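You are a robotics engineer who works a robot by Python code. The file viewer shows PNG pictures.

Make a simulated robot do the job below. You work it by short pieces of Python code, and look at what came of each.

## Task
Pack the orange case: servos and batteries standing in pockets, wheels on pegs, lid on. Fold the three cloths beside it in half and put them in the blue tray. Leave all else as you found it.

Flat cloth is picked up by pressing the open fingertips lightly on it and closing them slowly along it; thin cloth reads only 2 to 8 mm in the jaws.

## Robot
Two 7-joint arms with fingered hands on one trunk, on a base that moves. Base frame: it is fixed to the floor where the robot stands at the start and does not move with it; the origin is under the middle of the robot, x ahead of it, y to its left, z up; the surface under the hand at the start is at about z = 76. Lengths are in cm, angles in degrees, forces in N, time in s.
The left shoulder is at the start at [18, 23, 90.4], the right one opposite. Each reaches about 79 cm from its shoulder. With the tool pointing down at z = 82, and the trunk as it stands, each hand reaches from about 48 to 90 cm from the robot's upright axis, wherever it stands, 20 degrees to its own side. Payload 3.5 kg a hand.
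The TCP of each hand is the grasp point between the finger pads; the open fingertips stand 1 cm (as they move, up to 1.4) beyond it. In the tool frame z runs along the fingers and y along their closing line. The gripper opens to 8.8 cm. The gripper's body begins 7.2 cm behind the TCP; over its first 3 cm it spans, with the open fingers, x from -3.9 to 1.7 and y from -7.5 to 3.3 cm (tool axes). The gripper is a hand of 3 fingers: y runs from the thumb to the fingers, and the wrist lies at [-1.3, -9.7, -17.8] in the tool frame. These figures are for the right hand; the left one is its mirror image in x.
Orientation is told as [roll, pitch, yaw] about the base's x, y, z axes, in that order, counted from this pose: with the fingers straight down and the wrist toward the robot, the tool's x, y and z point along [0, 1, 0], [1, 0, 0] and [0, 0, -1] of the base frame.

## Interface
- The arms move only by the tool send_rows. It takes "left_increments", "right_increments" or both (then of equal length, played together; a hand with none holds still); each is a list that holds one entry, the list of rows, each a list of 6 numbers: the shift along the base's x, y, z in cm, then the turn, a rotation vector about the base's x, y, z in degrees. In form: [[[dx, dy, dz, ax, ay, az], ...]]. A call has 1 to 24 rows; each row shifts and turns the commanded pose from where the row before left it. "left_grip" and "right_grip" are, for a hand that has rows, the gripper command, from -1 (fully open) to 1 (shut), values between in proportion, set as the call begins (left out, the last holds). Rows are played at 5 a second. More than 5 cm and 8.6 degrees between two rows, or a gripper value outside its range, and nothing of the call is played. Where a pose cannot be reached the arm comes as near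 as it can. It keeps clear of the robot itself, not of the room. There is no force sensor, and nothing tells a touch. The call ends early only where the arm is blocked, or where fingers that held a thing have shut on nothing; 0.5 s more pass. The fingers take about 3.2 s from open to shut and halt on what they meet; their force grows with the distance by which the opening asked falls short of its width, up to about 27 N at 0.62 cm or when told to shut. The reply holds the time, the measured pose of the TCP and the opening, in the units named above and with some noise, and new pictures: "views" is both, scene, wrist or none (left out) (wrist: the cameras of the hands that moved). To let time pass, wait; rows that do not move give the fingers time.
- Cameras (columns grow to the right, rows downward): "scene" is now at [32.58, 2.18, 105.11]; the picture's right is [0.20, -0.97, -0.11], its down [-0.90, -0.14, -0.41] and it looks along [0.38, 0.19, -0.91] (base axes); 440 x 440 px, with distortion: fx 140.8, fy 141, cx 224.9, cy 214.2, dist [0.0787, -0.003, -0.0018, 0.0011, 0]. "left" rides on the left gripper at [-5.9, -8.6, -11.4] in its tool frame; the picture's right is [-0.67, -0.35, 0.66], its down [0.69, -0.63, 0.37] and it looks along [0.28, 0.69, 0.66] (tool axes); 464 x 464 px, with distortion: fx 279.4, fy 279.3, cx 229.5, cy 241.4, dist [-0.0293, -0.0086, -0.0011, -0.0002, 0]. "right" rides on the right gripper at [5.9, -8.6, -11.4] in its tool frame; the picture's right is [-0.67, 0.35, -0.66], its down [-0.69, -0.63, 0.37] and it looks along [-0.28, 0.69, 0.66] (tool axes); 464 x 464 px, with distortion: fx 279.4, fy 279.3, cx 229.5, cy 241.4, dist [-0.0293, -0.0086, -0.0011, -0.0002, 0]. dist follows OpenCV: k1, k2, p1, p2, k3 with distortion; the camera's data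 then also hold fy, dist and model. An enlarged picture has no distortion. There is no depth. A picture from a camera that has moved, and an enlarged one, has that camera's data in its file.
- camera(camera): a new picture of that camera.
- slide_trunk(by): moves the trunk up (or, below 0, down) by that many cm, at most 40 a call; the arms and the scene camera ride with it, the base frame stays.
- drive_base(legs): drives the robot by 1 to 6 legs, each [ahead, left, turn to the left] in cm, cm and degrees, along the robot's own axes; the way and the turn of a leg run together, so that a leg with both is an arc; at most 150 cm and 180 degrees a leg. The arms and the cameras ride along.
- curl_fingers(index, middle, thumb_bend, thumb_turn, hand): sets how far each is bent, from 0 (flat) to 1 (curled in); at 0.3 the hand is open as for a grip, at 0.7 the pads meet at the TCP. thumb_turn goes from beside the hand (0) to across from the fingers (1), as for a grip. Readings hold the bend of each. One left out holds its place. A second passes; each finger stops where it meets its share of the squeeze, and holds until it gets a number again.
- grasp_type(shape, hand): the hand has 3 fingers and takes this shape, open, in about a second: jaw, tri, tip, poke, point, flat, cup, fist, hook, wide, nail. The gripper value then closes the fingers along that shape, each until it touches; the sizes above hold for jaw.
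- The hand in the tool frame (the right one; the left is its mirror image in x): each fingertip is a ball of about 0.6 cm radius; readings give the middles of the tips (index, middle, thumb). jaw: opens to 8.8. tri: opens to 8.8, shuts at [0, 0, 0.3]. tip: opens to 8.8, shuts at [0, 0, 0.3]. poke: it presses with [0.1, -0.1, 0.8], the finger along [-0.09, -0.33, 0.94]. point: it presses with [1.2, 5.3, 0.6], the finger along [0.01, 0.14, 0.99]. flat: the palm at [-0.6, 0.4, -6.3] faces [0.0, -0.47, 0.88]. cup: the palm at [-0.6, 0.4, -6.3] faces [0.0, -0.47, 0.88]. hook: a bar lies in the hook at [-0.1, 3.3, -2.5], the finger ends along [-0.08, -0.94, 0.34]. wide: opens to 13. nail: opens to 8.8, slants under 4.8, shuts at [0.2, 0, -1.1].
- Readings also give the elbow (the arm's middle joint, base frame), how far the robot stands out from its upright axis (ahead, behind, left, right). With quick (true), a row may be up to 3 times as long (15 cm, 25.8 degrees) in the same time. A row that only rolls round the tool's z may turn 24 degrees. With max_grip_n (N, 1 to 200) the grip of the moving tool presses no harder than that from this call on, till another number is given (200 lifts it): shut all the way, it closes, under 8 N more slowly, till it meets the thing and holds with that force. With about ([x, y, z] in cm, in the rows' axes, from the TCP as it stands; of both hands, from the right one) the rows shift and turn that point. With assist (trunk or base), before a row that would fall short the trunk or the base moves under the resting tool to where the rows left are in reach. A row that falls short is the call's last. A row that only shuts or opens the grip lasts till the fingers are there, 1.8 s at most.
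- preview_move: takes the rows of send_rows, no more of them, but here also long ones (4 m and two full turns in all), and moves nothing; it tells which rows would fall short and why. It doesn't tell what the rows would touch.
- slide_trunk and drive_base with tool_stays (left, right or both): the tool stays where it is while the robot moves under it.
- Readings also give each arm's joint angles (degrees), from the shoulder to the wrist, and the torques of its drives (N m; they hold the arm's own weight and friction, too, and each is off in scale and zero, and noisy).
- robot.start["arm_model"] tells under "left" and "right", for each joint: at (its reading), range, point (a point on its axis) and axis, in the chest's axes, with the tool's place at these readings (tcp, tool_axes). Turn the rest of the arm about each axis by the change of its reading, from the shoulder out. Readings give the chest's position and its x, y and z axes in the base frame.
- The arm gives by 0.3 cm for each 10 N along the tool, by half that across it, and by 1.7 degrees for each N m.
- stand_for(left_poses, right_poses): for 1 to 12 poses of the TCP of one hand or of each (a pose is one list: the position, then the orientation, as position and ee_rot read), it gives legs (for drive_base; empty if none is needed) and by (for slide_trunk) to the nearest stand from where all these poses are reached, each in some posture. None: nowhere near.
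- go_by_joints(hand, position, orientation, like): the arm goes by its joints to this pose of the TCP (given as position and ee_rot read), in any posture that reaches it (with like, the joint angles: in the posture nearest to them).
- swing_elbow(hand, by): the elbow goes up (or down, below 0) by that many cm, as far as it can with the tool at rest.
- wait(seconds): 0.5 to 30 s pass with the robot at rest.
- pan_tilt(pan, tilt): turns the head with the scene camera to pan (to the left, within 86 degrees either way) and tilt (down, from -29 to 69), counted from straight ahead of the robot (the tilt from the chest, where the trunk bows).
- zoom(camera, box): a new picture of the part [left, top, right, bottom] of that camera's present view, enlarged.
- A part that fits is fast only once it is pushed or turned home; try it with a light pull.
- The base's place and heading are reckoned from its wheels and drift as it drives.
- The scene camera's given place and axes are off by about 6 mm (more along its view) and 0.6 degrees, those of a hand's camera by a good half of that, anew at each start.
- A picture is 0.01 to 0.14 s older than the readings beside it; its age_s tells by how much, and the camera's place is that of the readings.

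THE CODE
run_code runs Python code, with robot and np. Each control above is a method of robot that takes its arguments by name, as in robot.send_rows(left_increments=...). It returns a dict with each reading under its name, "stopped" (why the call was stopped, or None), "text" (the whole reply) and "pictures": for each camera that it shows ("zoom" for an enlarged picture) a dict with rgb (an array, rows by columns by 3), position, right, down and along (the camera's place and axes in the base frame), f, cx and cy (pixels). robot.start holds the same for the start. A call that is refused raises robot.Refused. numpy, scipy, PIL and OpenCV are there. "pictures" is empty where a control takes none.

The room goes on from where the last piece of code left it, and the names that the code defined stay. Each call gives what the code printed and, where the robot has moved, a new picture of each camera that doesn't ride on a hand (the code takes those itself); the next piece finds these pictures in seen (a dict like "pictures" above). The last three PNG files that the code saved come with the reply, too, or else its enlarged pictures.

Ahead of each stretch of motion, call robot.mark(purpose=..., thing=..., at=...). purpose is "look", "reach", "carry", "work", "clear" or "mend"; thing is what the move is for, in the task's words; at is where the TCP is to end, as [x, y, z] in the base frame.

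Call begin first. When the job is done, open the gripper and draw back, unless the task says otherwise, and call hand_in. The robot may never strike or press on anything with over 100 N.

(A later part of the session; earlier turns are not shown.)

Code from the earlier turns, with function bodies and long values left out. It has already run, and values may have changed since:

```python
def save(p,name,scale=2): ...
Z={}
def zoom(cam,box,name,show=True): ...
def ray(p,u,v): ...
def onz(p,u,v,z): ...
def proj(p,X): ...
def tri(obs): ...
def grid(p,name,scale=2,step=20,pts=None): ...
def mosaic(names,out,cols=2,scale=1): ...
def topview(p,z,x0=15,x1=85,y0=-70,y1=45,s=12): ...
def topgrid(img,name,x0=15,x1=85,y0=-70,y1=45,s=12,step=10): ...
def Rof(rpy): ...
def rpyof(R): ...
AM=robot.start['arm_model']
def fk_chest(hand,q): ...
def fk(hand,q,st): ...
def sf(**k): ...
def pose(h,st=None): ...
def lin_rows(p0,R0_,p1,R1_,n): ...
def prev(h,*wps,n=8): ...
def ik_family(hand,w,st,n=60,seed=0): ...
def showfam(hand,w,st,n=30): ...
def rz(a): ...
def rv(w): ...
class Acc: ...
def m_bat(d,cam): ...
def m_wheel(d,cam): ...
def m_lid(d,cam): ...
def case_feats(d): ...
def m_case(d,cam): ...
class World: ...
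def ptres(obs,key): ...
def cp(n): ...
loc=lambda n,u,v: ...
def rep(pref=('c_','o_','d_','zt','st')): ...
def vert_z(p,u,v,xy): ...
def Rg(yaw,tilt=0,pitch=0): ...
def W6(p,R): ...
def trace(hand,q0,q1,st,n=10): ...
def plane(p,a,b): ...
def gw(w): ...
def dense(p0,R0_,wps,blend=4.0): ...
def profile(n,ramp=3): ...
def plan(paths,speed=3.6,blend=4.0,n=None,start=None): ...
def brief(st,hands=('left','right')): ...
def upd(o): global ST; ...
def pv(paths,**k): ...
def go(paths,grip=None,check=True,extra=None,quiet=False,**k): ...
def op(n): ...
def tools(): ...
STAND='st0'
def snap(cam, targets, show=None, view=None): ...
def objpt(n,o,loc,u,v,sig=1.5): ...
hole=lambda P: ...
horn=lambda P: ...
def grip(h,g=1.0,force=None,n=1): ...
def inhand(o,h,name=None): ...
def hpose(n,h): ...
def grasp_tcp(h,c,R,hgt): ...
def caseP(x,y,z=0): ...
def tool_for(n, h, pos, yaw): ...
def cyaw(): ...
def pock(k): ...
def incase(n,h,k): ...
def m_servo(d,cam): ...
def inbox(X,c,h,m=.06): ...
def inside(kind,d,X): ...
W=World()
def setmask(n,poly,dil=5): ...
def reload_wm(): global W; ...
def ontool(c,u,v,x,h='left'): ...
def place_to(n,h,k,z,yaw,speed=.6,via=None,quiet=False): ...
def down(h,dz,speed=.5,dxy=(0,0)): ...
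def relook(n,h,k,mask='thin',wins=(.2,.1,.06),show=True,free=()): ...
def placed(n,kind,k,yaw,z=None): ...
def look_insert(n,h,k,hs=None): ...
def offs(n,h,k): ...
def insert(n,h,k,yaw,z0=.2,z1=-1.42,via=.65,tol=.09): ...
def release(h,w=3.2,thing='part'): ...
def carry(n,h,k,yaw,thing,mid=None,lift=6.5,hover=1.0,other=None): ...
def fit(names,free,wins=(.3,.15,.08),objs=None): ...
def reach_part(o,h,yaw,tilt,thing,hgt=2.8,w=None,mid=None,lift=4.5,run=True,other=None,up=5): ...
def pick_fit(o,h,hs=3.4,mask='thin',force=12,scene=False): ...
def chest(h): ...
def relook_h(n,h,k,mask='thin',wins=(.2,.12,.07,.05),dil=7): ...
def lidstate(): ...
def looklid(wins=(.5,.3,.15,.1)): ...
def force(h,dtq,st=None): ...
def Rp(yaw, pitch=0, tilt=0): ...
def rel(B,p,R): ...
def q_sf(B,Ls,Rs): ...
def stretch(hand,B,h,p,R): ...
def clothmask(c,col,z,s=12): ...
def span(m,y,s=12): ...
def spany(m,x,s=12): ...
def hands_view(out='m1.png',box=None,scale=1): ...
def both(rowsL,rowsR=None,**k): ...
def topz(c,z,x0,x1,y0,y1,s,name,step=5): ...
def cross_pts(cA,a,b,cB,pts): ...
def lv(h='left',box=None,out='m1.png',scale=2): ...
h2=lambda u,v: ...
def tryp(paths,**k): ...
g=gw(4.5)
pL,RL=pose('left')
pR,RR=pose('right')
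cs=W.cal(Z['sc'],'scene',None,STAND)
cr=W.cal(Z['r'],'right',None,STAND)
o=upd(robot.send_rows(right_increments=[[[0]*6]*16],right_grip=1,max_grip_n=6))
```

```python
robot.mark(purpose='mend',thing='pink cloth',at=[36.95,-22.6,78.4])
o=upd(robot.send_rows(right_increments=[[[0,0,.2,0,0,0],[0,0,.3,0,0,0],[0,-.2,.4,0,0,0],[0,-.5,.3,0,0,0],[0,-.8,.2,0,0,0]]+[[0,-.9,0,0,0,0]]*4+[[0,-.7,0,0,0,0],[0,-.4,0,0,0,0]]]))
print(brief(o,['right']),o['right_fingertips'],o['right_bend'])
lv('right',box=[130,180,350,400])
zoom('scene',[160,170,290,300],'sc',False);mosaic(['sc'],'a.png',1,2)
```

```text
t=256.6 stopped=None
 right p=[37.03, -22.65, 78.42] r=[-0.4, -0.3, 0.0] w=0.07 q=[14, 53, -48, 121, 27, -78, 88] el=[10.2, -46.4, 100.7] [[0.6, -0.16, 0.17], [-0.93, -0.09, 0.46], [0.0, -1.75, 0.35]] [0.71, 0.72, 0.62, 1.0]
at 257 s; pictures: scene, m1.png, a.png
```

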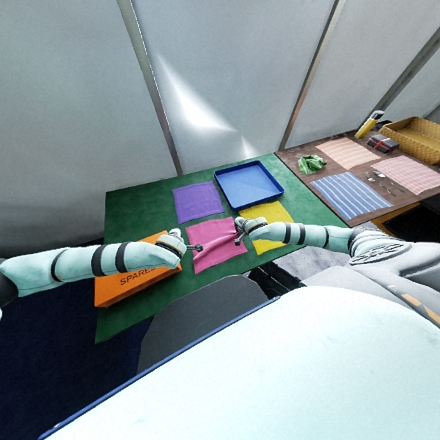

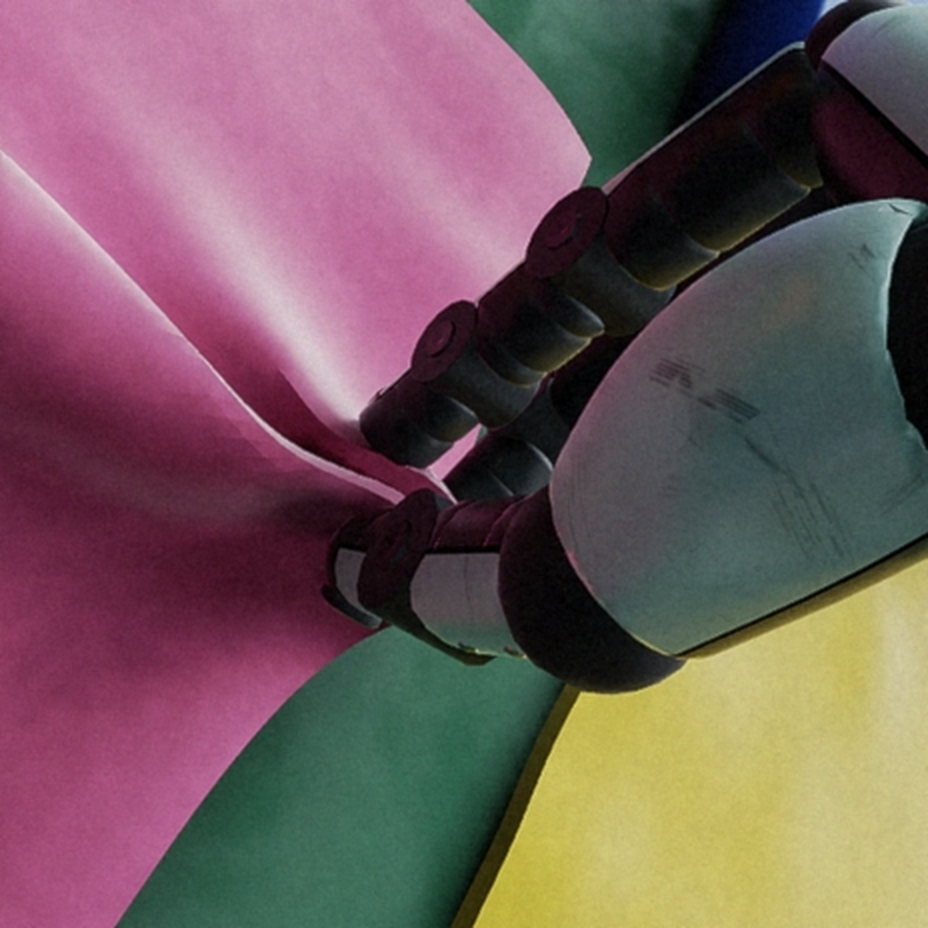

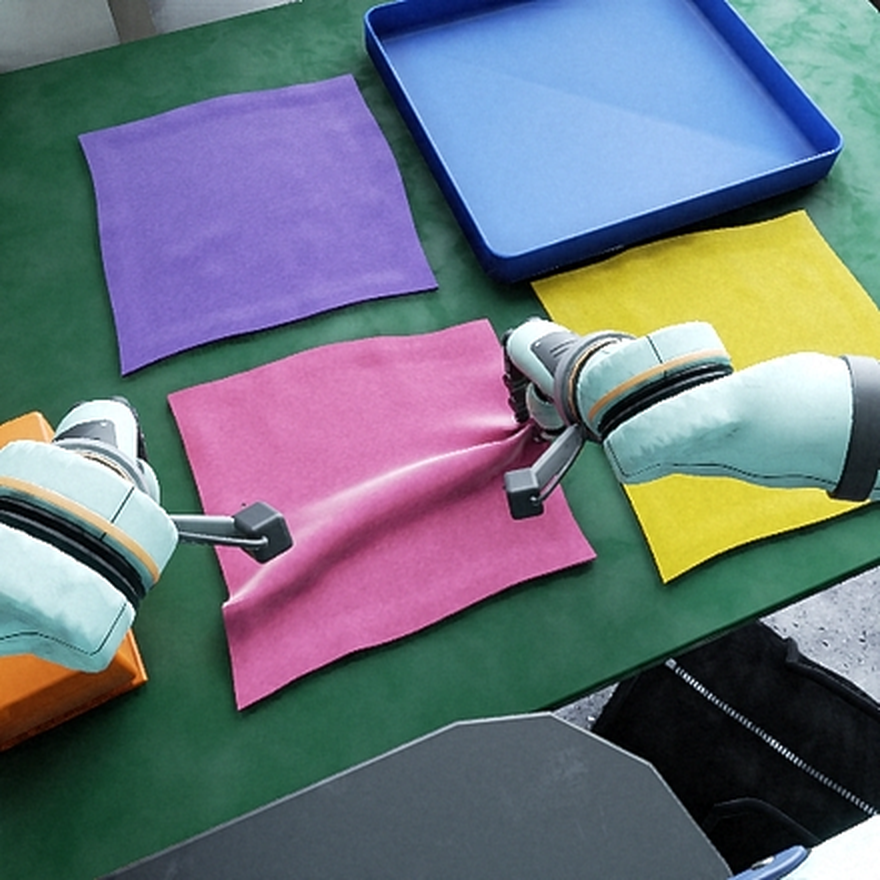

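```python
cs=W.cal(Z['sc'],'scene',None,STAND)
for nm,uv in dict(FL=(167,396),NL=(239,708),FR=(487,319),NR=(596,556),ridgeL=(223,607)).items(): print(nm,onz(cs,*h2(*uv),76.45))
zoom('left',[200,200,459,459],'l',False);cl=W.cal(Z['l'],'left',None,STAND);mosaic(['l'],'m1.png',1,2)
topz(cs,76.45,20,54,-28,8,25,'a.png',step=2)
zoom('right',[0,130,330,460],'r',False);cr=W.cal(Z['r'],'right',None,STAND);mosaic(['r'],'m2.png',1,2)
```

```text
FL [48.83  0.98 76.45]
NL [26.04  2.01 76.45]
FR [ 46.34 -23.61  76.45]
NR [ 26.34 -22.8   76.45]
ridgeL [32.38  1.28 76.45]
at 257 s; pictures: m1.png, a.png, m2.png
```

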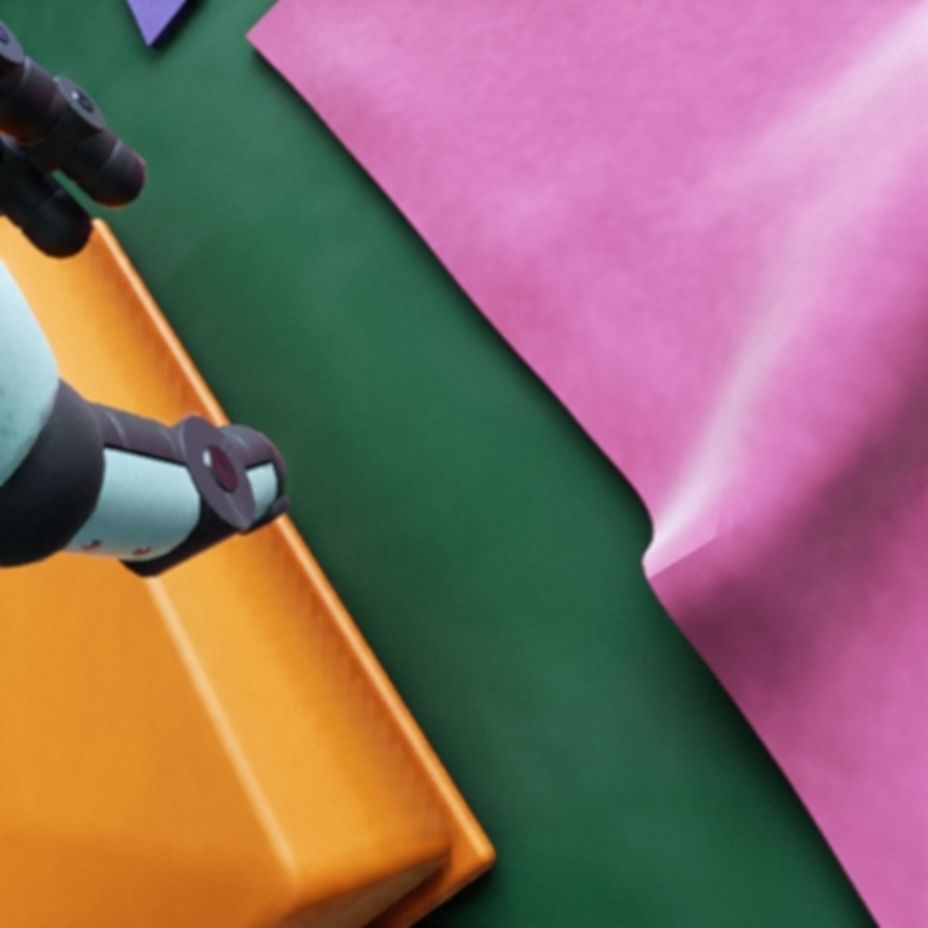

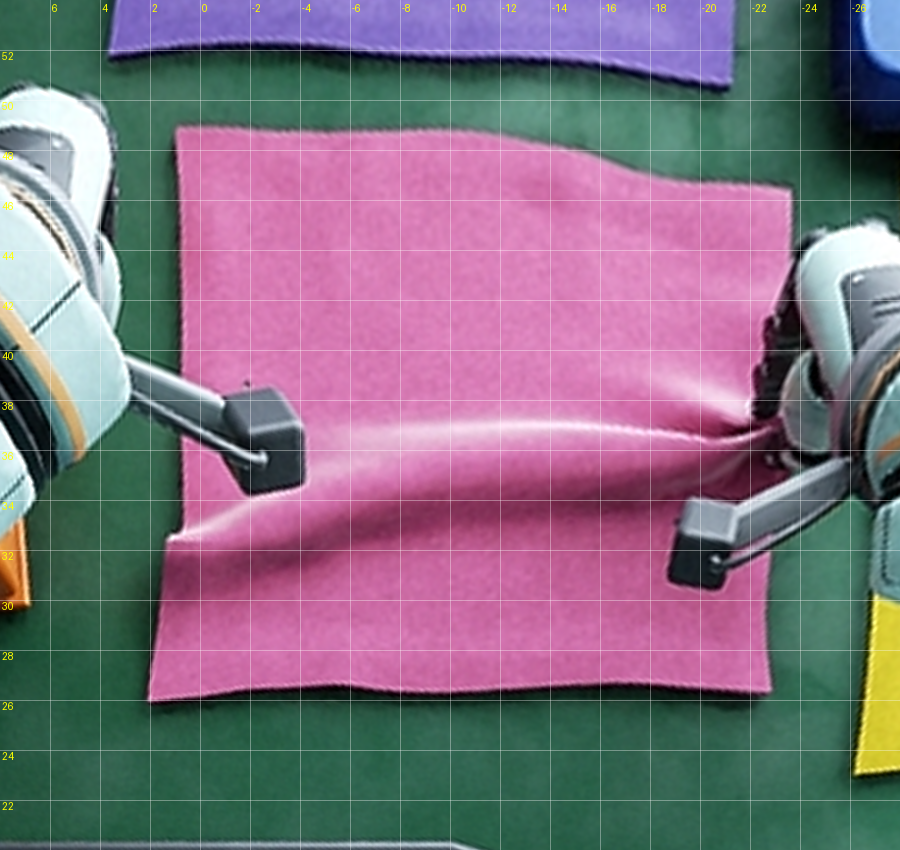

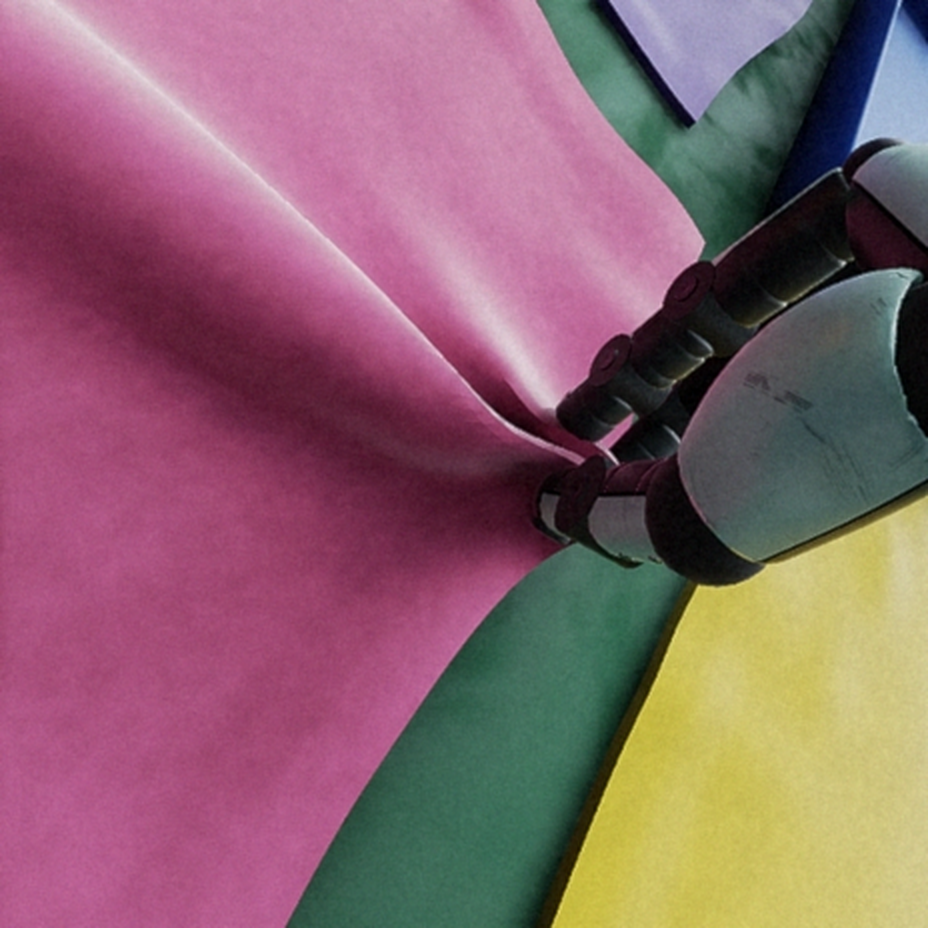

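```python
robot.mark(purpose='reach',thing='pink cloth',at=[36.45,-0.6,77.05])
o=go({'left':[([36.5,-0.6,80.5],Rp(0)),([36.45,-0.6,77.0],Rp(0))]},speed=2.2,blend=2)
o=upd(robot.send_rows(left_increments=[[[0]*6]*16],left_grip=1,max_grip_n=6))
print(brief(o,['left']),o['left_fingertips'],o['left_bend'])
lv('left',box=[130,180,350,400])
zoom('scene',[160,170,290,300],'sc',False);mosaic(['sc'],'a.png',1,2)
```

```text
t=258.5 stopped=None
 left p=[36.46, -0.62, 77.24] r=[0.0, 0.0, 0.2] w=4.37 q=[58, 21, -94, 102, 45, -102, 139] el=[29.5, 27.8, 103.2]
  err left [ 0.01 -0.02  0.24] [0.  0.  0.2]
t=263.6 stopped=None
 left p=[36.43, -0.7, 77.23] r=[-0.2, 0.1, 0.1] w=0.17 q=[58, 21, -94, 102, 45, -102, 139] el=[29.5, 27.8, 103.2] [[-0.48, 0.0, 0.22], [0.95, 0.31, 0.25], [-0.1, -1.44, 0.29]] [0.71, 0.71, 0.64, 1.0]
at 264 s; pictures: scene, m1.png, a.png
```

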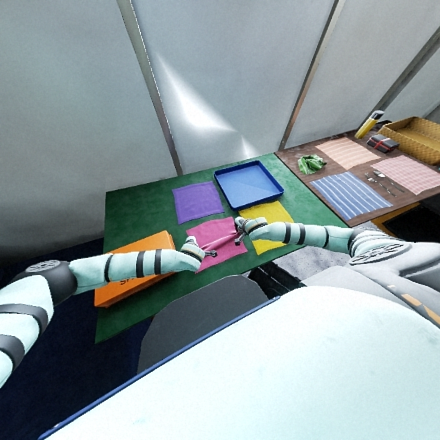

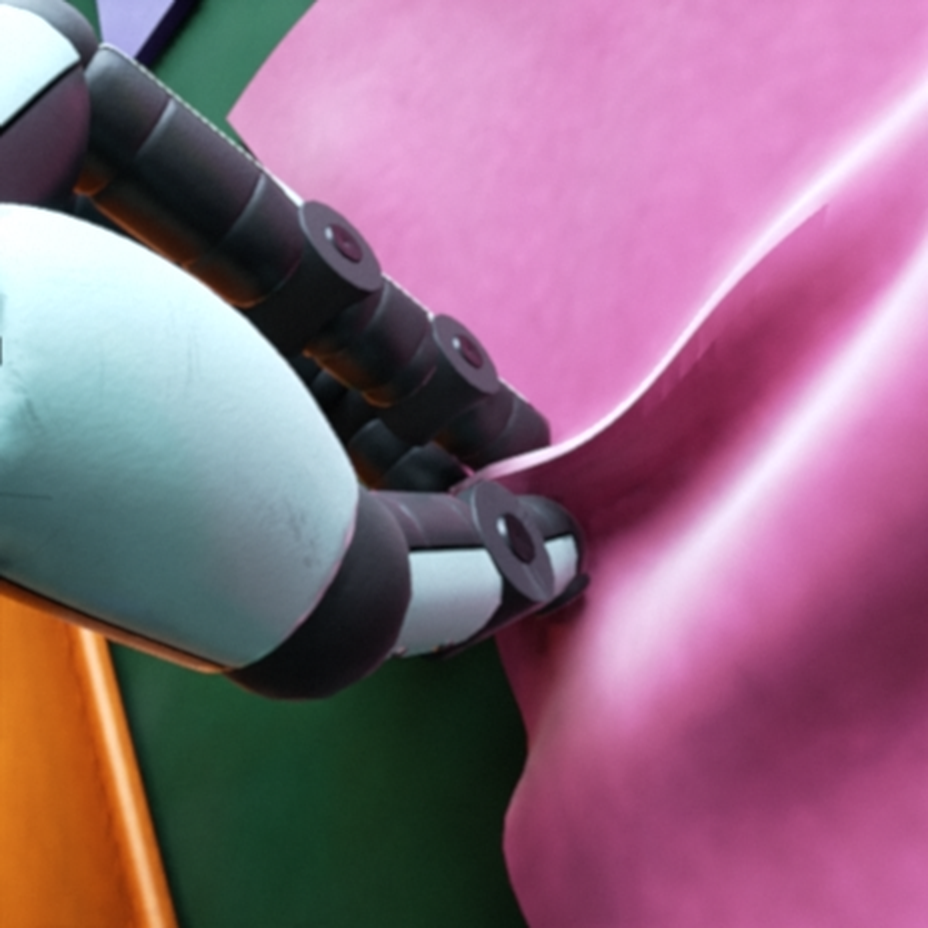

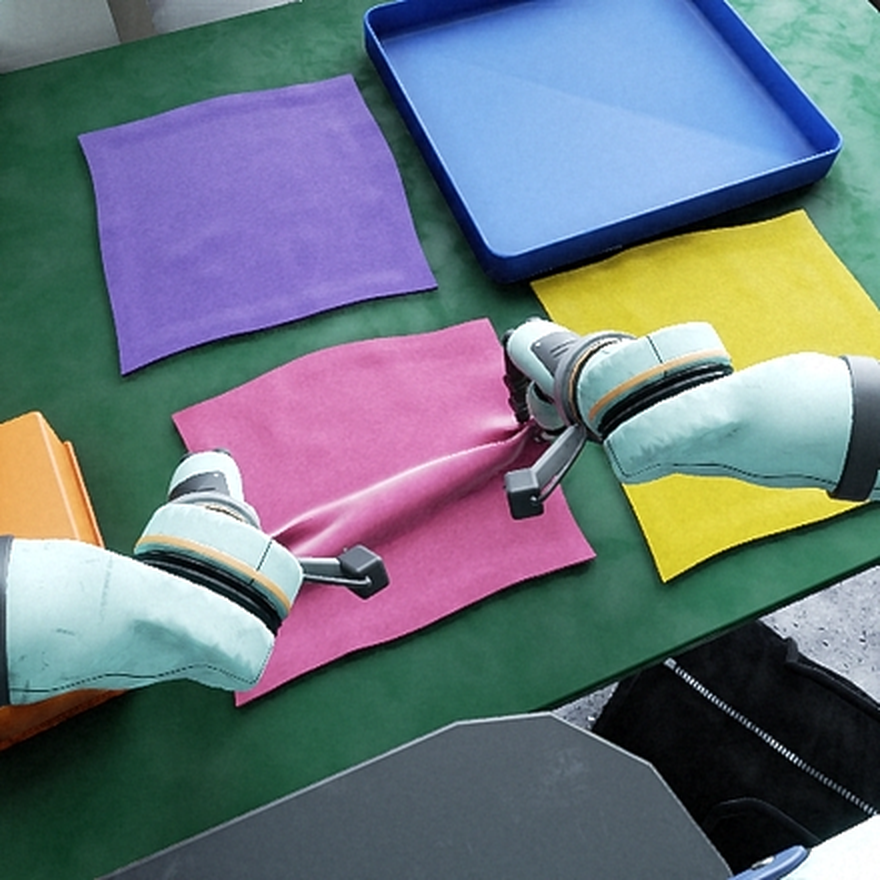

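```python
cs=W.cal(Z['sc'],'scene',None,STAND);cl=W.cal(Z['hv_left'],'left',None,STAND)
for nm,uv in dict(FL=(172,414),NL=(236,705),FR=(487,319),NR=(596,556)).items(): print(nm,onz(cs,*h2(*uv),76.45))
print(tri([(cs,*h2(172,414)),(cl,*h2(227,121))]))
```

```text
FL [47.2   0.97 76.45]
NL [26.21  2.11 76.45]
FR [ 46.29 -23.64  76.45]
NR [ 26.28 -22.82  76.45]
(array([47.17,  1.02, 76.45]), [0.05, 0.05])
at 264 s; pictures: none, as the robot has not moved
```

```python
robot.mark(purpose='work',thing='pink cloth',at=[36.7,-11.6,86])
zl=[.2,.3,.5,.7,.9,1.1,1.2,1.2,1.2,1.0,.7];zr=[0,0,.1,.4,.8,1.1,1.2,1.2,1.2,1.0,.6]
o=both([[0.02,-0.03,z,0,0,0] for z in zl],[[0,0.03,z,0,0,0] for z in zr])
print(o['left_fingertips'],o['right_fingertips'])
hands_view(box=[130,150,430,450])
zoom('scene',[160,170,290,300],'sc',False);mosaic(['sc'],'a.png',1,2)
```

```text
t=266.4 stopped=None
 left p=[36.65, -0.96, 86.03] r=[0.0, 0.1, 0.1] w=0.0 q=[64, 24, -86, 115, 61, -117, 144] el=[31.5, 28.5, 106.5]
 right p=[37.0, -22.41, 86.09] r=[-0.5, -0.3, 0.0] w=0.07 q=[17, 57, -42, 133, 42, -92, 92] el=[11.8, -47.8, 103.1]
[[-0.66, 0.03, 0.33], [1.02, 0.08, 0.28], [-0.1, -1.44, 0.29]] [[0.6, -0.16, 0.17], [-0.93, -0.09, 0.46], [0.0, -1.75, 0.35]]
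at 267 s; pictures: scene, m1.png, a.png
```

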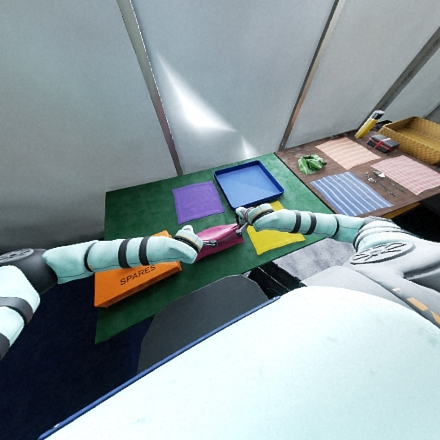

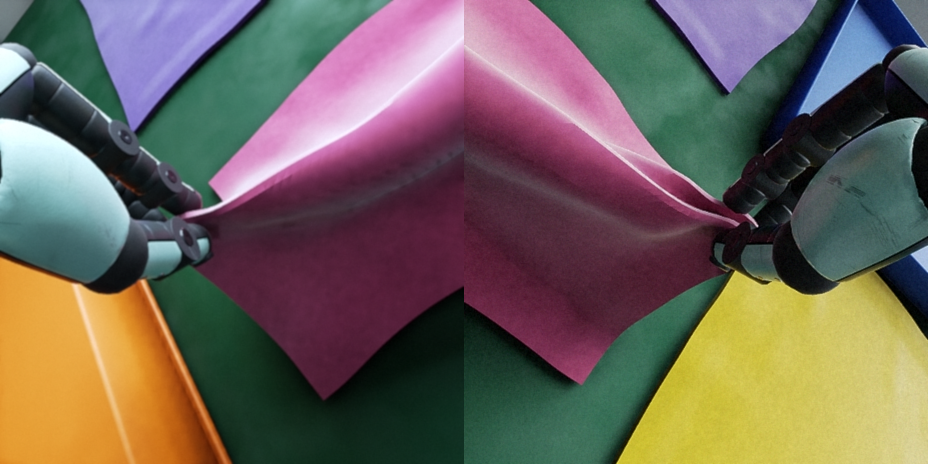

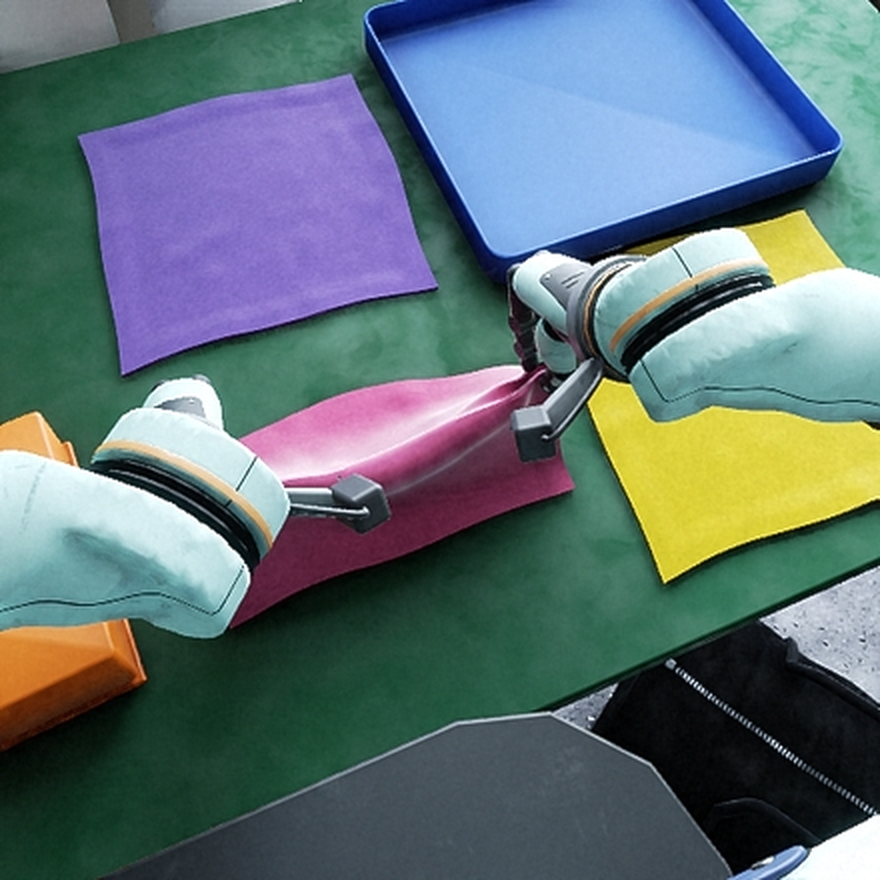

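```python
zoom('scene',[205,150,295,240],'tr',False);ct=W.cal(Z['tr'],'scene',None,STAND)
topz(ct,80,44,86,-63,-20,20,'a.png',step=2)
print(W.P.keys())
```

```text
dict_keys(['c_scene', 'c_left', 'c_right', 'st0', 'zt', 'd_servo', 'd_bat', 'd_wheel', 'd_lid', 'd_case', 'o_case', 'o_A', 'o_B', 'o_C', 'o_D', 'o_E', 'o_bat1', 'o_bat2', 'o_W1', 'o_W2', 'o_lid', 'v_S0', 'v_S1', 'v_L0', 'v_R0', 'v_none', 'v_r1', 'o_W2_h', 'v_r2', 'v_l3', 'v_l4', 'o_D_h', 'v_l5', 'v_s6', 'v_s7', 'v_l8', 'v_r9', 'v_l10', 'v_s11', 'v_l12', 'v_s13', 'o_Dp', 'v_l14', 'v_s15', 'o_bat2_h', 'v_l16', 'v_s17', 'v_l18', 'v_s19', 'v_l20', 'v_s21', 'o_bat2p', 'v_l22', 'o_bat1_h', 'v_l23', 'v_s24', 'v_l25', 'v_s26', 'v_l27', 'v_s28', 'o_bat1p', 'v_l29', 'o_W1_h', 'v_l30', 'v_s31', 'v_l32', 'v_s33', 'v_l34', 'v_s35', 'o_W1p', 'v_l36', 'o_A_h', 'v_l37', 'v_s38', 'v_l39', 'v_s40', 'v_l41', 'v_s42', 'o_Ap', 'v_l43', 'o_B_h', 'v_l44', 'v_s45', 'v_l46', 'v_s47', 'v_l48', 'v_s49', 'o_Bp', 'v_l50', 'v_s51', 'o_C_h', 'v_l52', 'v_l53', 'v_s54', 'v_l55', 'v_s56', 'o_Cp', 'v_s57', 'v_r58', 'v_r59', 'v_s60', 'v_r61', 'v_s62', 'o_W2p', 'v_s63', 'v_r64', 'v_l65', 'v_r66', 'o_E_h', 'o_lid_h', 'v_r67', 'v_l68', 'v_l69', 'v_r70', 'v_s71', 'v_r72', 'v_s73', 'v_r74', 'v_r75', 'o_Ep', 'v_s76', 'v_r77', 'v_l78', 'v_s79', 'v_r80', 'v_l81', 'v_s82', 'v_r83', 'v_l84', 'v_s85', 'v_r86', 'v_l87', 'v_s88', 'v_r89', 'v_l90', 'v_s91', 'v_r92', 'v_l93', 'v_s94', 'v_r95', 'v_l96', 'v_s97', 'v_r98', 'v_s99'])
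at 267 s; pictures: a.png
```

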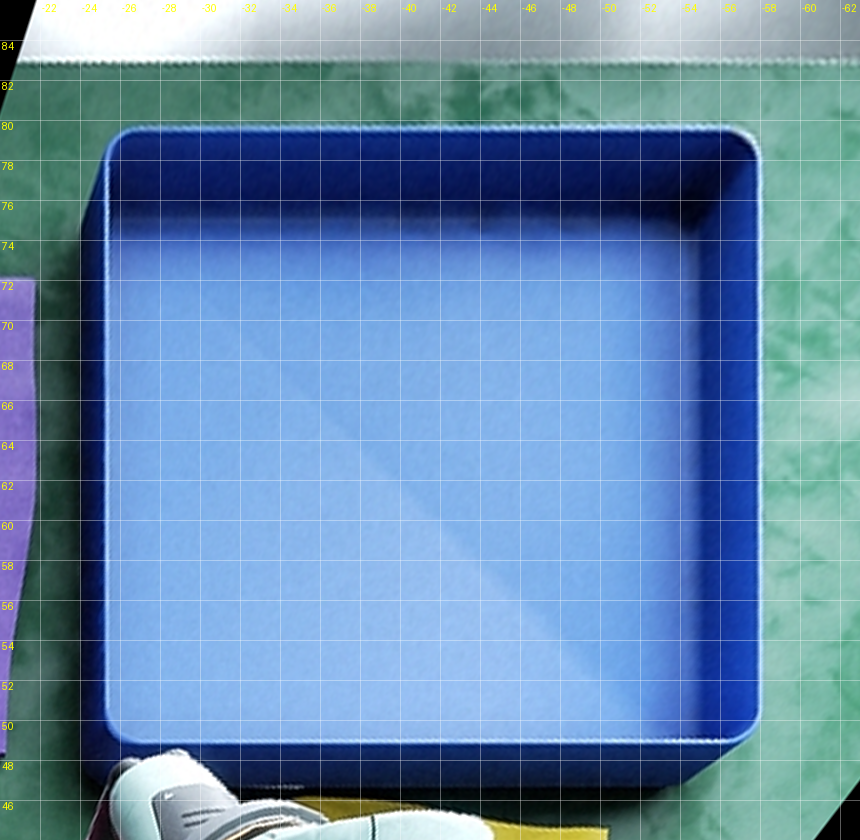

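```python
for B in ([-3.7,1.5,-18],[-3.7,1.5,-23],[-4,2,-28]):
  for h in (0,6):
    print('B',B,'h',h)
    for nm,x,z,pit in [('near end',63.5,78.5,0),('mid end',68,78.5,0),('mid end p10',68,78.5,10),('far start p0',76,89,0),('far start p25',76,89,25),('far start p40',76,89,40),('far end p15',77,78.5,15),('far end p25',77,78.5,25)]:
        print('   ',nm,stretch('left',B,h,[x,-29.2,z],Rp(0,pit)),stretch('right',B,h,[x,-50.8,z],Rp(0,pit)))
    print('    purple',stretch('left',B,h,[64.5,1.5,77],Rp(-3)),stretch('right',B,h,[63.3,-20.8,77],Rp(-3)),' yellow',stretch('left',B,h,[35.7,-28.5,77],Rp(-4)),stretch('right',B,h,[34,-50.8,77],Rp(-4)))
print(AM['left']['range'],AM['right']['range'])
```

```text
B [-3.7, 1.5, -18] h 0
    near end 56.9 54.7
    mid end 59.6 58.6
    mid end p10 57.7 55.9
    far start p0 66.8 67.6
    far start p25 61.2 60.5
    far start p40 58.9 57.6
    far end p15 62.6 62.7
    far end p25 60.9 60.5
    purple 37.7 47.8  yellow 44.8 31.5
B [-3.7, 1.5, -18] h 6
    near end 59.7 58.0
    mid end 62.5 62.0
    mid end p10 60.7 59.5
    far start p0 68.5 69.6
    far start p25 63.4 63.2
    far start p40 61.8 60.9
    far end p15 66.0 66.5
    far end p25 64.6 64.7
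    purple 41.3 51.2  yellow 46.5 34.5
B [-3.7, 1.5, -23] h 0
    near end 54.4 56.4
    mid end 57.1 60.5
    mid end p10 55.1 57.7
    far start p0 64.4 69.4
    far start p25 58.7 62.3
    far start p40 56.4 59.4
    far end p15 60.1 64.6
    far end p25 58.4 62.4
    purple 35.7 50.3  yellow 42.5 32.4
B [-3.7, 1.5, -23] h 6
    near end 57.3 59.8
    mid end 60.2 63.9
    mid end p10 58.4 61.4
    far start p0 66.2 71.6
    far start p25 61.1 65.1
    far start p40 59.4 62.8
    far end p15 63.6 68.4
    far end p25 62.3 66.6
    purple 39.3 53.5  yellow 44.4 35.6
B [-4, 2, -28] h 0
    near end 52.4 58.9
    mid end 55.2 63.0
    mid end p10 53.2 60.2
    far start p0 62.6 72.0
    far start p25 56.8 64.8
    far start p40 54.5 61.9
    far end p15 58.2 67.1
    far end p25 56.5 64.9
    purple 34.3 53.1  yellow 40.7 34.2
B [-4, 2, -28] h 6
    near end 55.5 62.3
    mid end 58.4 66.4
    mid end p10 56.6 63.8
    far start p0 64.4 74.1
    far start p25 59.3 67.6
    far start p40 57.6 65.3
    far end p15 61.9 70.9
    far end p25 60.6 69.1
    purple 37.9 56.1  yellow 42.8 37.6
[[-66.0, 170.0], [-23.0, 147.0], [-147.0, 147.0], [2.0, 144.0], [-164.0, 164.0], [-164.0, 164.0], [-172.0, 172.0]] [[-66.0, 170.0], [-23.0, 147.0], [-147.0, 147.0], [2.0, 144.0], [-164.0, 164.0], [-164.0, 164.0], [-172.0, 172.0]]
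at 267 s; pictures: none, as the robot has not moved
```

```python
robot.mark(purpose='carry',thing='pink cloth',at=[58,-24.4,94])
pL,RL=pose('left');pR,RR=pose('right')
o=go({'left':[([37.5,-1.0,93.5],Rp(0)),([58,-3,94],Rp(0))],'right':[([37.7,-22.4,93.5],Rp(0)),([58.2,-24.4,94],Rp(0))]},speed=2.4,blend=6)
print(o['left_fingertips'],o['right_fingertips'])
hands_view(box=[130,150,459,459])
zoom('scene',[150,140,290,280],'sc',False);mosaic(['sc'],'a.png',1,2)
```

```text
t=270.7 stopped=None
 left p=[58.08, -3.0, 93.94] r=[0.0, -0.1, -0.2] w=0.0 q=[77, 19, -69, 74, 64, -89, 99] el=[34.6, 23.7, 112.9]
 right p=[58.21, -24.34, 94.0] r=[0.3, 0.0, 0.0] w=0.07 q=[46, 48, -36, 94, 63, -86, 67] el=[25.0, -42.1, 107.0]
  err left [ 0.08  0.   -0.06] [-0.  -0.1 -0.2]
  err right [0.01 0.06 0.  ] [0.3 0.  0. ]
[[-0.66, 0.03, 0.33], [1.02, 0.08, 0.28], [-0.1, -1.44, 0.29]] [[0.6, -0.16, 0.17], [-0.93, -0.09, 0.46], [0.0, -1.75, 0.35]]
at 271 s; pictures: scene, m1.png, a.png
```

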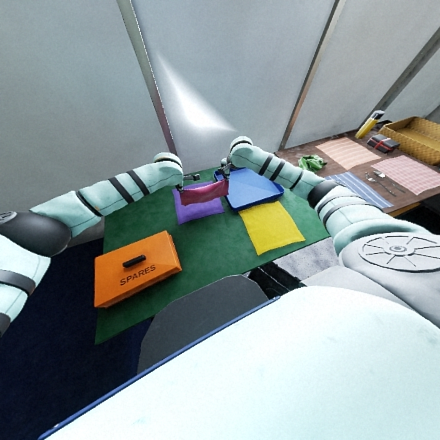

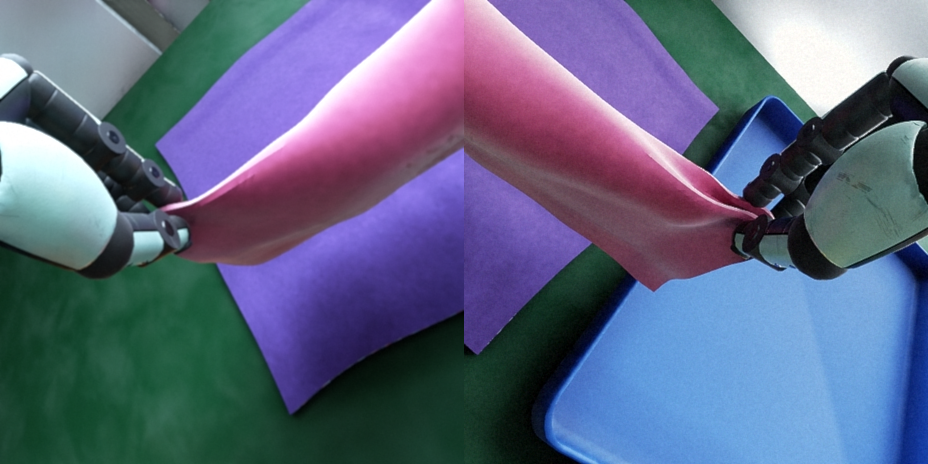

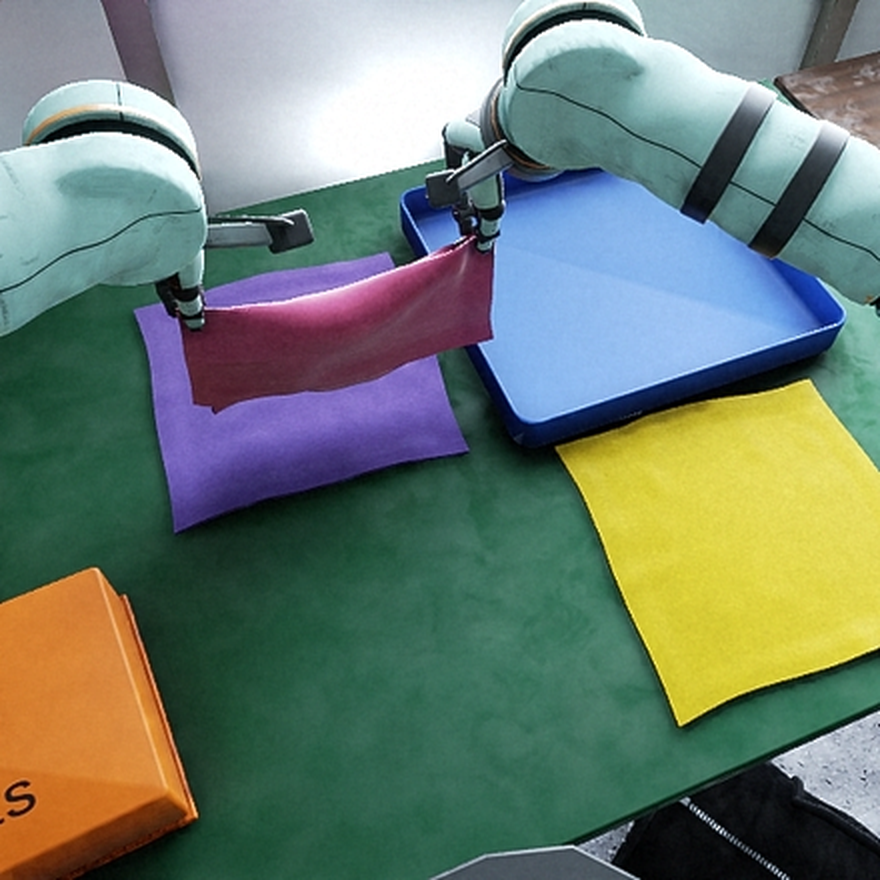

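```python
robot.mark(purpose='carry',thing='pink cloth',at=[42.5,-41.5,94])
o=upd(robot.drive_base(legs=[[-3.8,0.9,-20]]))
print(o['text'])
zoom('scene',[120,140,290,310],'sc',False);mosaic(['sc'],'a.png',1,2)
```

```text
time: 272.5
left_position: [50.14, -21.12, 93.87]
left_ee_rot: [0.0, 0.0, -20.2]
left_grip_width: 0.0
left_shape: jaw
left_bend: [0.71, 0.72, 0.65, 1.0]
left_fingertips: [[-0.66, 0.03, 0.33], [1.02, 0.08, 0.28], [-0.1, -1.44, 0.29]]
left_joint angles: [76.8, 19.2, -68.9, 73.7, 64.0, -88.8, 99.2]
left_joint torques: [16.24, 3.03, 5.87, 1.59, -0.21, -0.13, 0.04]
left_elbow: [37.1, 12.1, 112.9]
right_position: [43.03, -41.21, 93.92]
right_ee_rot: [0.3, 0.0, -19.9]
right_grip_width: 0.05
right_shape: jaw
right_bend: [0.72, 0.72, 0.62, 1.0]
right_fingertips: [[0.6, -0.16, 0.17], [-0.93, -0.09, 0.46], [-0.27, -1.76, 0.25]]
right_joint angles: [46.6, 47.8, -35.9, 94.0, 63.2, -85.6, 67.1]
right_joint torques: [11.27, 6.24, 6.36, 2.3, -0.25, 0.14, 0.0]
right_elbow: [5.6, -46.5, 107.0]
trunk travel left (down, up): [-27.9, 17.6]
robot x, y, heading: [-3.86, 1.64, -19.8]
stands out: [62.0, 24.0, 31.0, 50.0]
chest position: [-3.52, 1.41, 121.41]
chest axes: [[0.9365, -0.3396, -0.0875], [0.341, 0.9401, 0.0009], [0.0819, -0.0307, 0.9962]]
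head pan, tilt: [-22.1, 52.1]
at 273 s; pictures: scene, a.png
```

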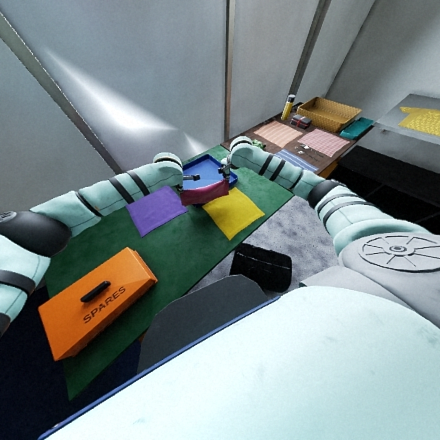

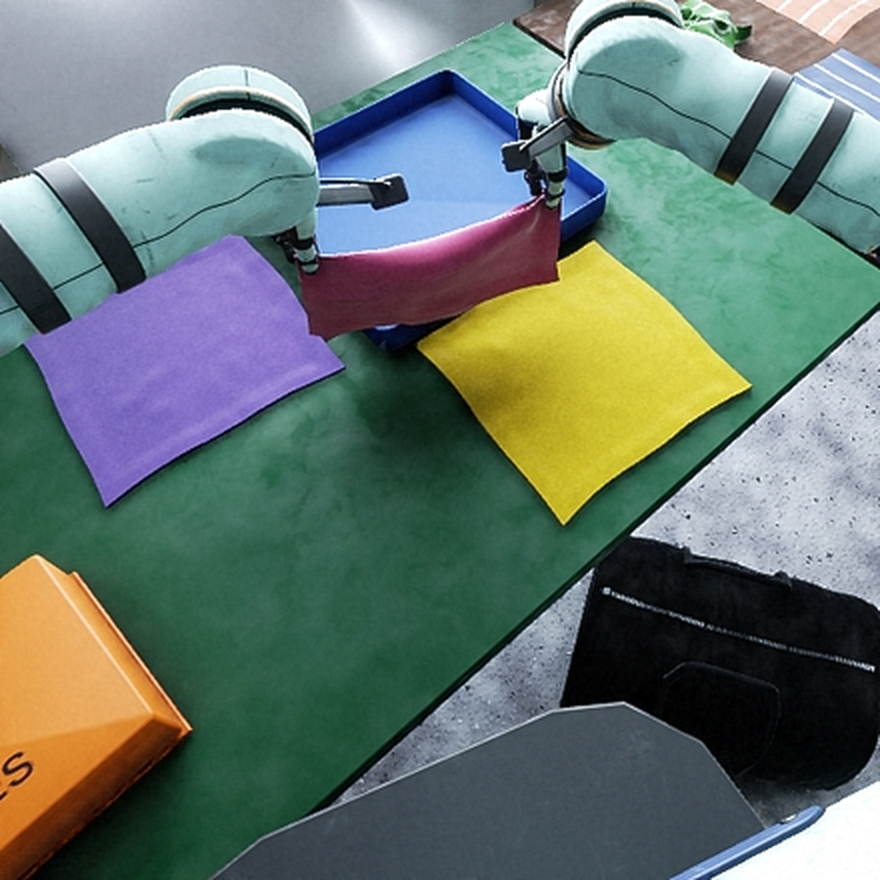

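```python
cs=W.cal(Z['sc'],'scene',None,STAND)
for nm,uv,z in [('purple NL (51.8,3.6)',(107,506),76.3),('purple NR (50.7,-21.2)',(344,367),76.4),('yellow NL (23.1,-26.2)',(564,524),76.3),('yellow NR (21.4,-51.1)',(751,386),76.4),('yellow FR (46.6,-53.1)',(595,241),76.45),('yellow FL (48.3,-28.2)',(418,346),76.45)]:
    print(nm,onz(cs,*h2(*uv),z))
topz(cs,80,44,86,-63,-20,20,'a.png',step=2)
print({k:robot.start[k] for k in robot.start if 'elbow' in k or 'position' in k or 'joint angles' in k or 'ee_rot' in k})
```

```text
purple NL (51.8,3.6) [51.93  3.41 76.3 ]
purple NR (50.7,-21.2) [ 50.58 -21.29  76.4 ]
yellow NL (23.1,-26.2) [ 23.07 -26.41  76.3 ]
yellow NR (21.4,-51.1) [ 21.29 -51.05  76.4 ]
yellow FR (46.6,-53.1) [ 46.3  -53.23  76.45]
yellow FL (48.3,-28.2) [ 47.7  -28.58  76.45]
{'left_position': [48.89, 21.9, 99.31], 'left_ee_rot': [0.0, 0.1, 0.1], 'left_joint angles': [135.0, 89.9, -50.0, 122.9, 147.0, -131.0, 113.6], 'left_elbow': [32.0, 47.2, 102.1], 'right_position': [47.63, -12.27, 101.56], 'right_ee_rot': [0.0, 0.1, 0.0], 'right_joint angles': [156.2, 74.1, -68.9, 118.2, -122.9, 127.6, -146.1], 'right_elbow': [35.0, -40.4, 108.6], 'chest position': [12.17, 0.03, 91.1]}
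at 273 s; pictures: a.png
```

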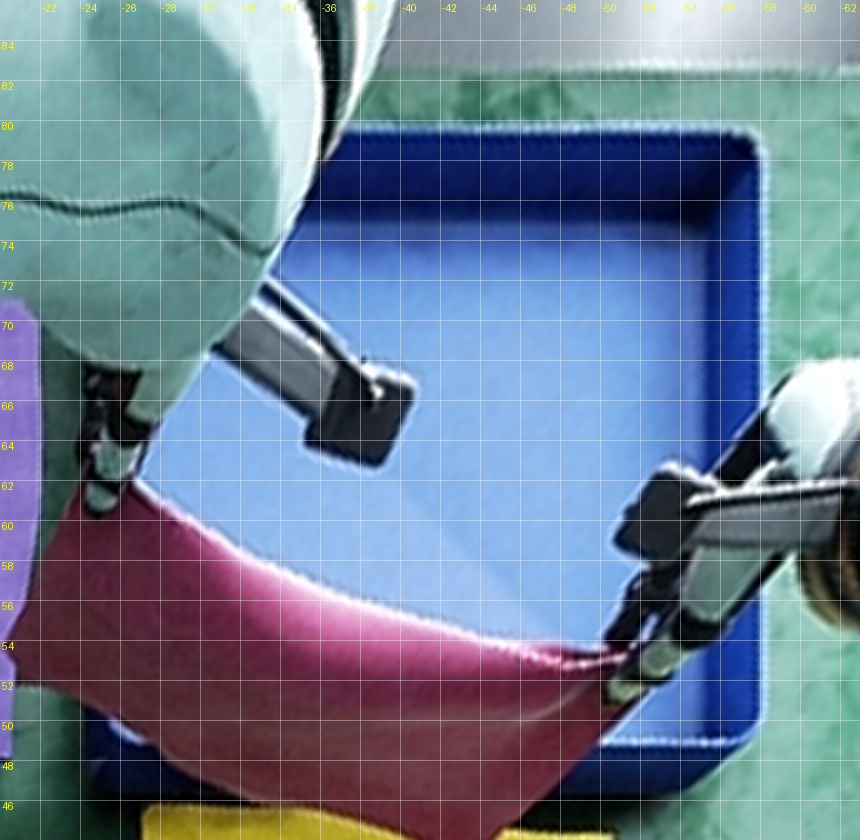

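```python
robot.mark(purpose='carry',thing='pink cloth',at=[43,-41.2,94])
o=upd(robot.slide_trunk(by=-27.5,tool_stays='both'))
print(o['text'])
```

```text
time: 278.2
left_position: [50.16, -21.14, 94.05]
left_ee_rot: [0.0, -0.1, -20.1]
left_grip_width: 0.0
left_shape: jaw
left_bend: [0.71, 0.72, 0.65, 1.0]
left_fingertips: [[-0.66, 0.03, 0.33], [1.02, 0.08, 0.28], [-0.1, -1.44, 0.29]]
left_joint angles: [136.8, 38.8, -57.8, 94.7, 125.4, -138.0, 132.3]
left_joint torques: [13.92, 3.77, 5.47, -1.39, -0.18, -0.17, 0.06]
left_elbow: [48.8, 9.1, 100.2]
right_position: [43.05, -41.19, 94.02]
right_ee_rot: [0.2, 0.0, -19.8]
right_grip_width: 0.05
right_shape: jaw
right_bend: [0.72, 0.72, 0.62, 1.0]
right_fingertips: [[0.6, -0.16, 0.17], [-0.93, -0.09, 0.46], [-0.27, -1.76, 0.25]]
right_joint angles: [108.7, 80.2, -29.9, 113.0, 130.6, -133.8, 103.4]
right_joint torques: [8.52, 4.29, 5.53, -1.66, -0.36, 0.09, 0.02]
right_elbow: [16.0, -54.6, 94.1]
trunk travel left (down, up): [-0.4, 45.1]
robot x, y, heading: [-3.86, 1.64, -19.8]
stands out: [62.0, 25.0, 31.0, 54.0]
chest position: [8.58, -2.95, 89.91]
chest axes: [[0.8086, -0.2919, -0.5109], [0.3402, 0.9404, 0.0012], [0.4801, -0.1747, 0.8596]]
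head pan, tilt: [-22.1, 52.1]
at 279 s; pictures: scene
```

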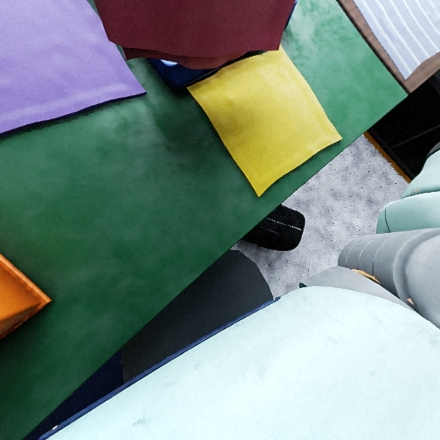

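```python
robot.mark(purpose='look',thing='blue tray',at=[43,-41.2,94])
o=upd(robot.pan_tilt(pan=-8,tilt=12));pic=o['pictures']['scene'];print(pic['position'],pic['along'])
def stroke(xe,yc=-40.2,half=10.8,dz=0,pit=12,z0=93.5):
    pts=[(xe-17.5,z0,0),(xe-13.5,89.5+dz,0),(xe-10,86+dz,pit*.3),(xe-5.5,82+dz,pit*.7),(xe,78.9+dz,pit)]
    return {'left':[([x,yc+half,z],Rp(0,p)) for x,z,p in pts],'right':[([x,yc-half,z],Rp(0,p)) for x,z,p in pts]}
for xe,pit in ((68,0),(70,0),(70,10),(72,10),(72,15),(74,20)):
    print(xe,pit,pv(stroke(xe,pit=pit),speed=2.4))
```

```text
[ 30.26 -12.27 106.71] [ 0.64 -0.37 -0.67]
68 0 (18, 'every row is in reach')
70 0 (18, 'left hand would fall short: row 17, 18 (row 17: the arm is stretched; short by 1.2 cm and 0.0 degrees; no clear posture reaches the last pose from here; it does with the base 10.0 cm ahead and 0.0 to the left; it does with the tool turned by [0.0, -30.0, 0.0] degrees about the base axes; with assist the robot looks for a place from which the rows are in reach) | right hand would fall short: row 17, 18 (row 17: the arm is stretched; short by 1.3 cm and 0.0 degrees; no clear posture reaches the last pose from here; it does with the base 10.0 cm ahead and 0.0 to the left; it does with the tool turned by [0.0, -30.0, 0.0] degrees about the base axes; with assist the robot looks for a place from which the rows are in reach)')
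70 10 (18, 'every row is in reach')
72 10 (19, 'right hand would fall short: row 19 (row 19: the arm is stretched; short by 0.3 cm and 0.0 degrees; no clear posture reaches the last pose from here; it does with the base 10.0 cm ahead and 0.0 to the left; it does with the tool turned by [0.0, -30.0, 0.0] degrees about the base axes; with assist the robot looks for a place from which the rows are in reach)')
72 15 (19, 'every row is in reach')
74 20 (20, 'every row is in reach')
at 281 s; pictures: scene
```

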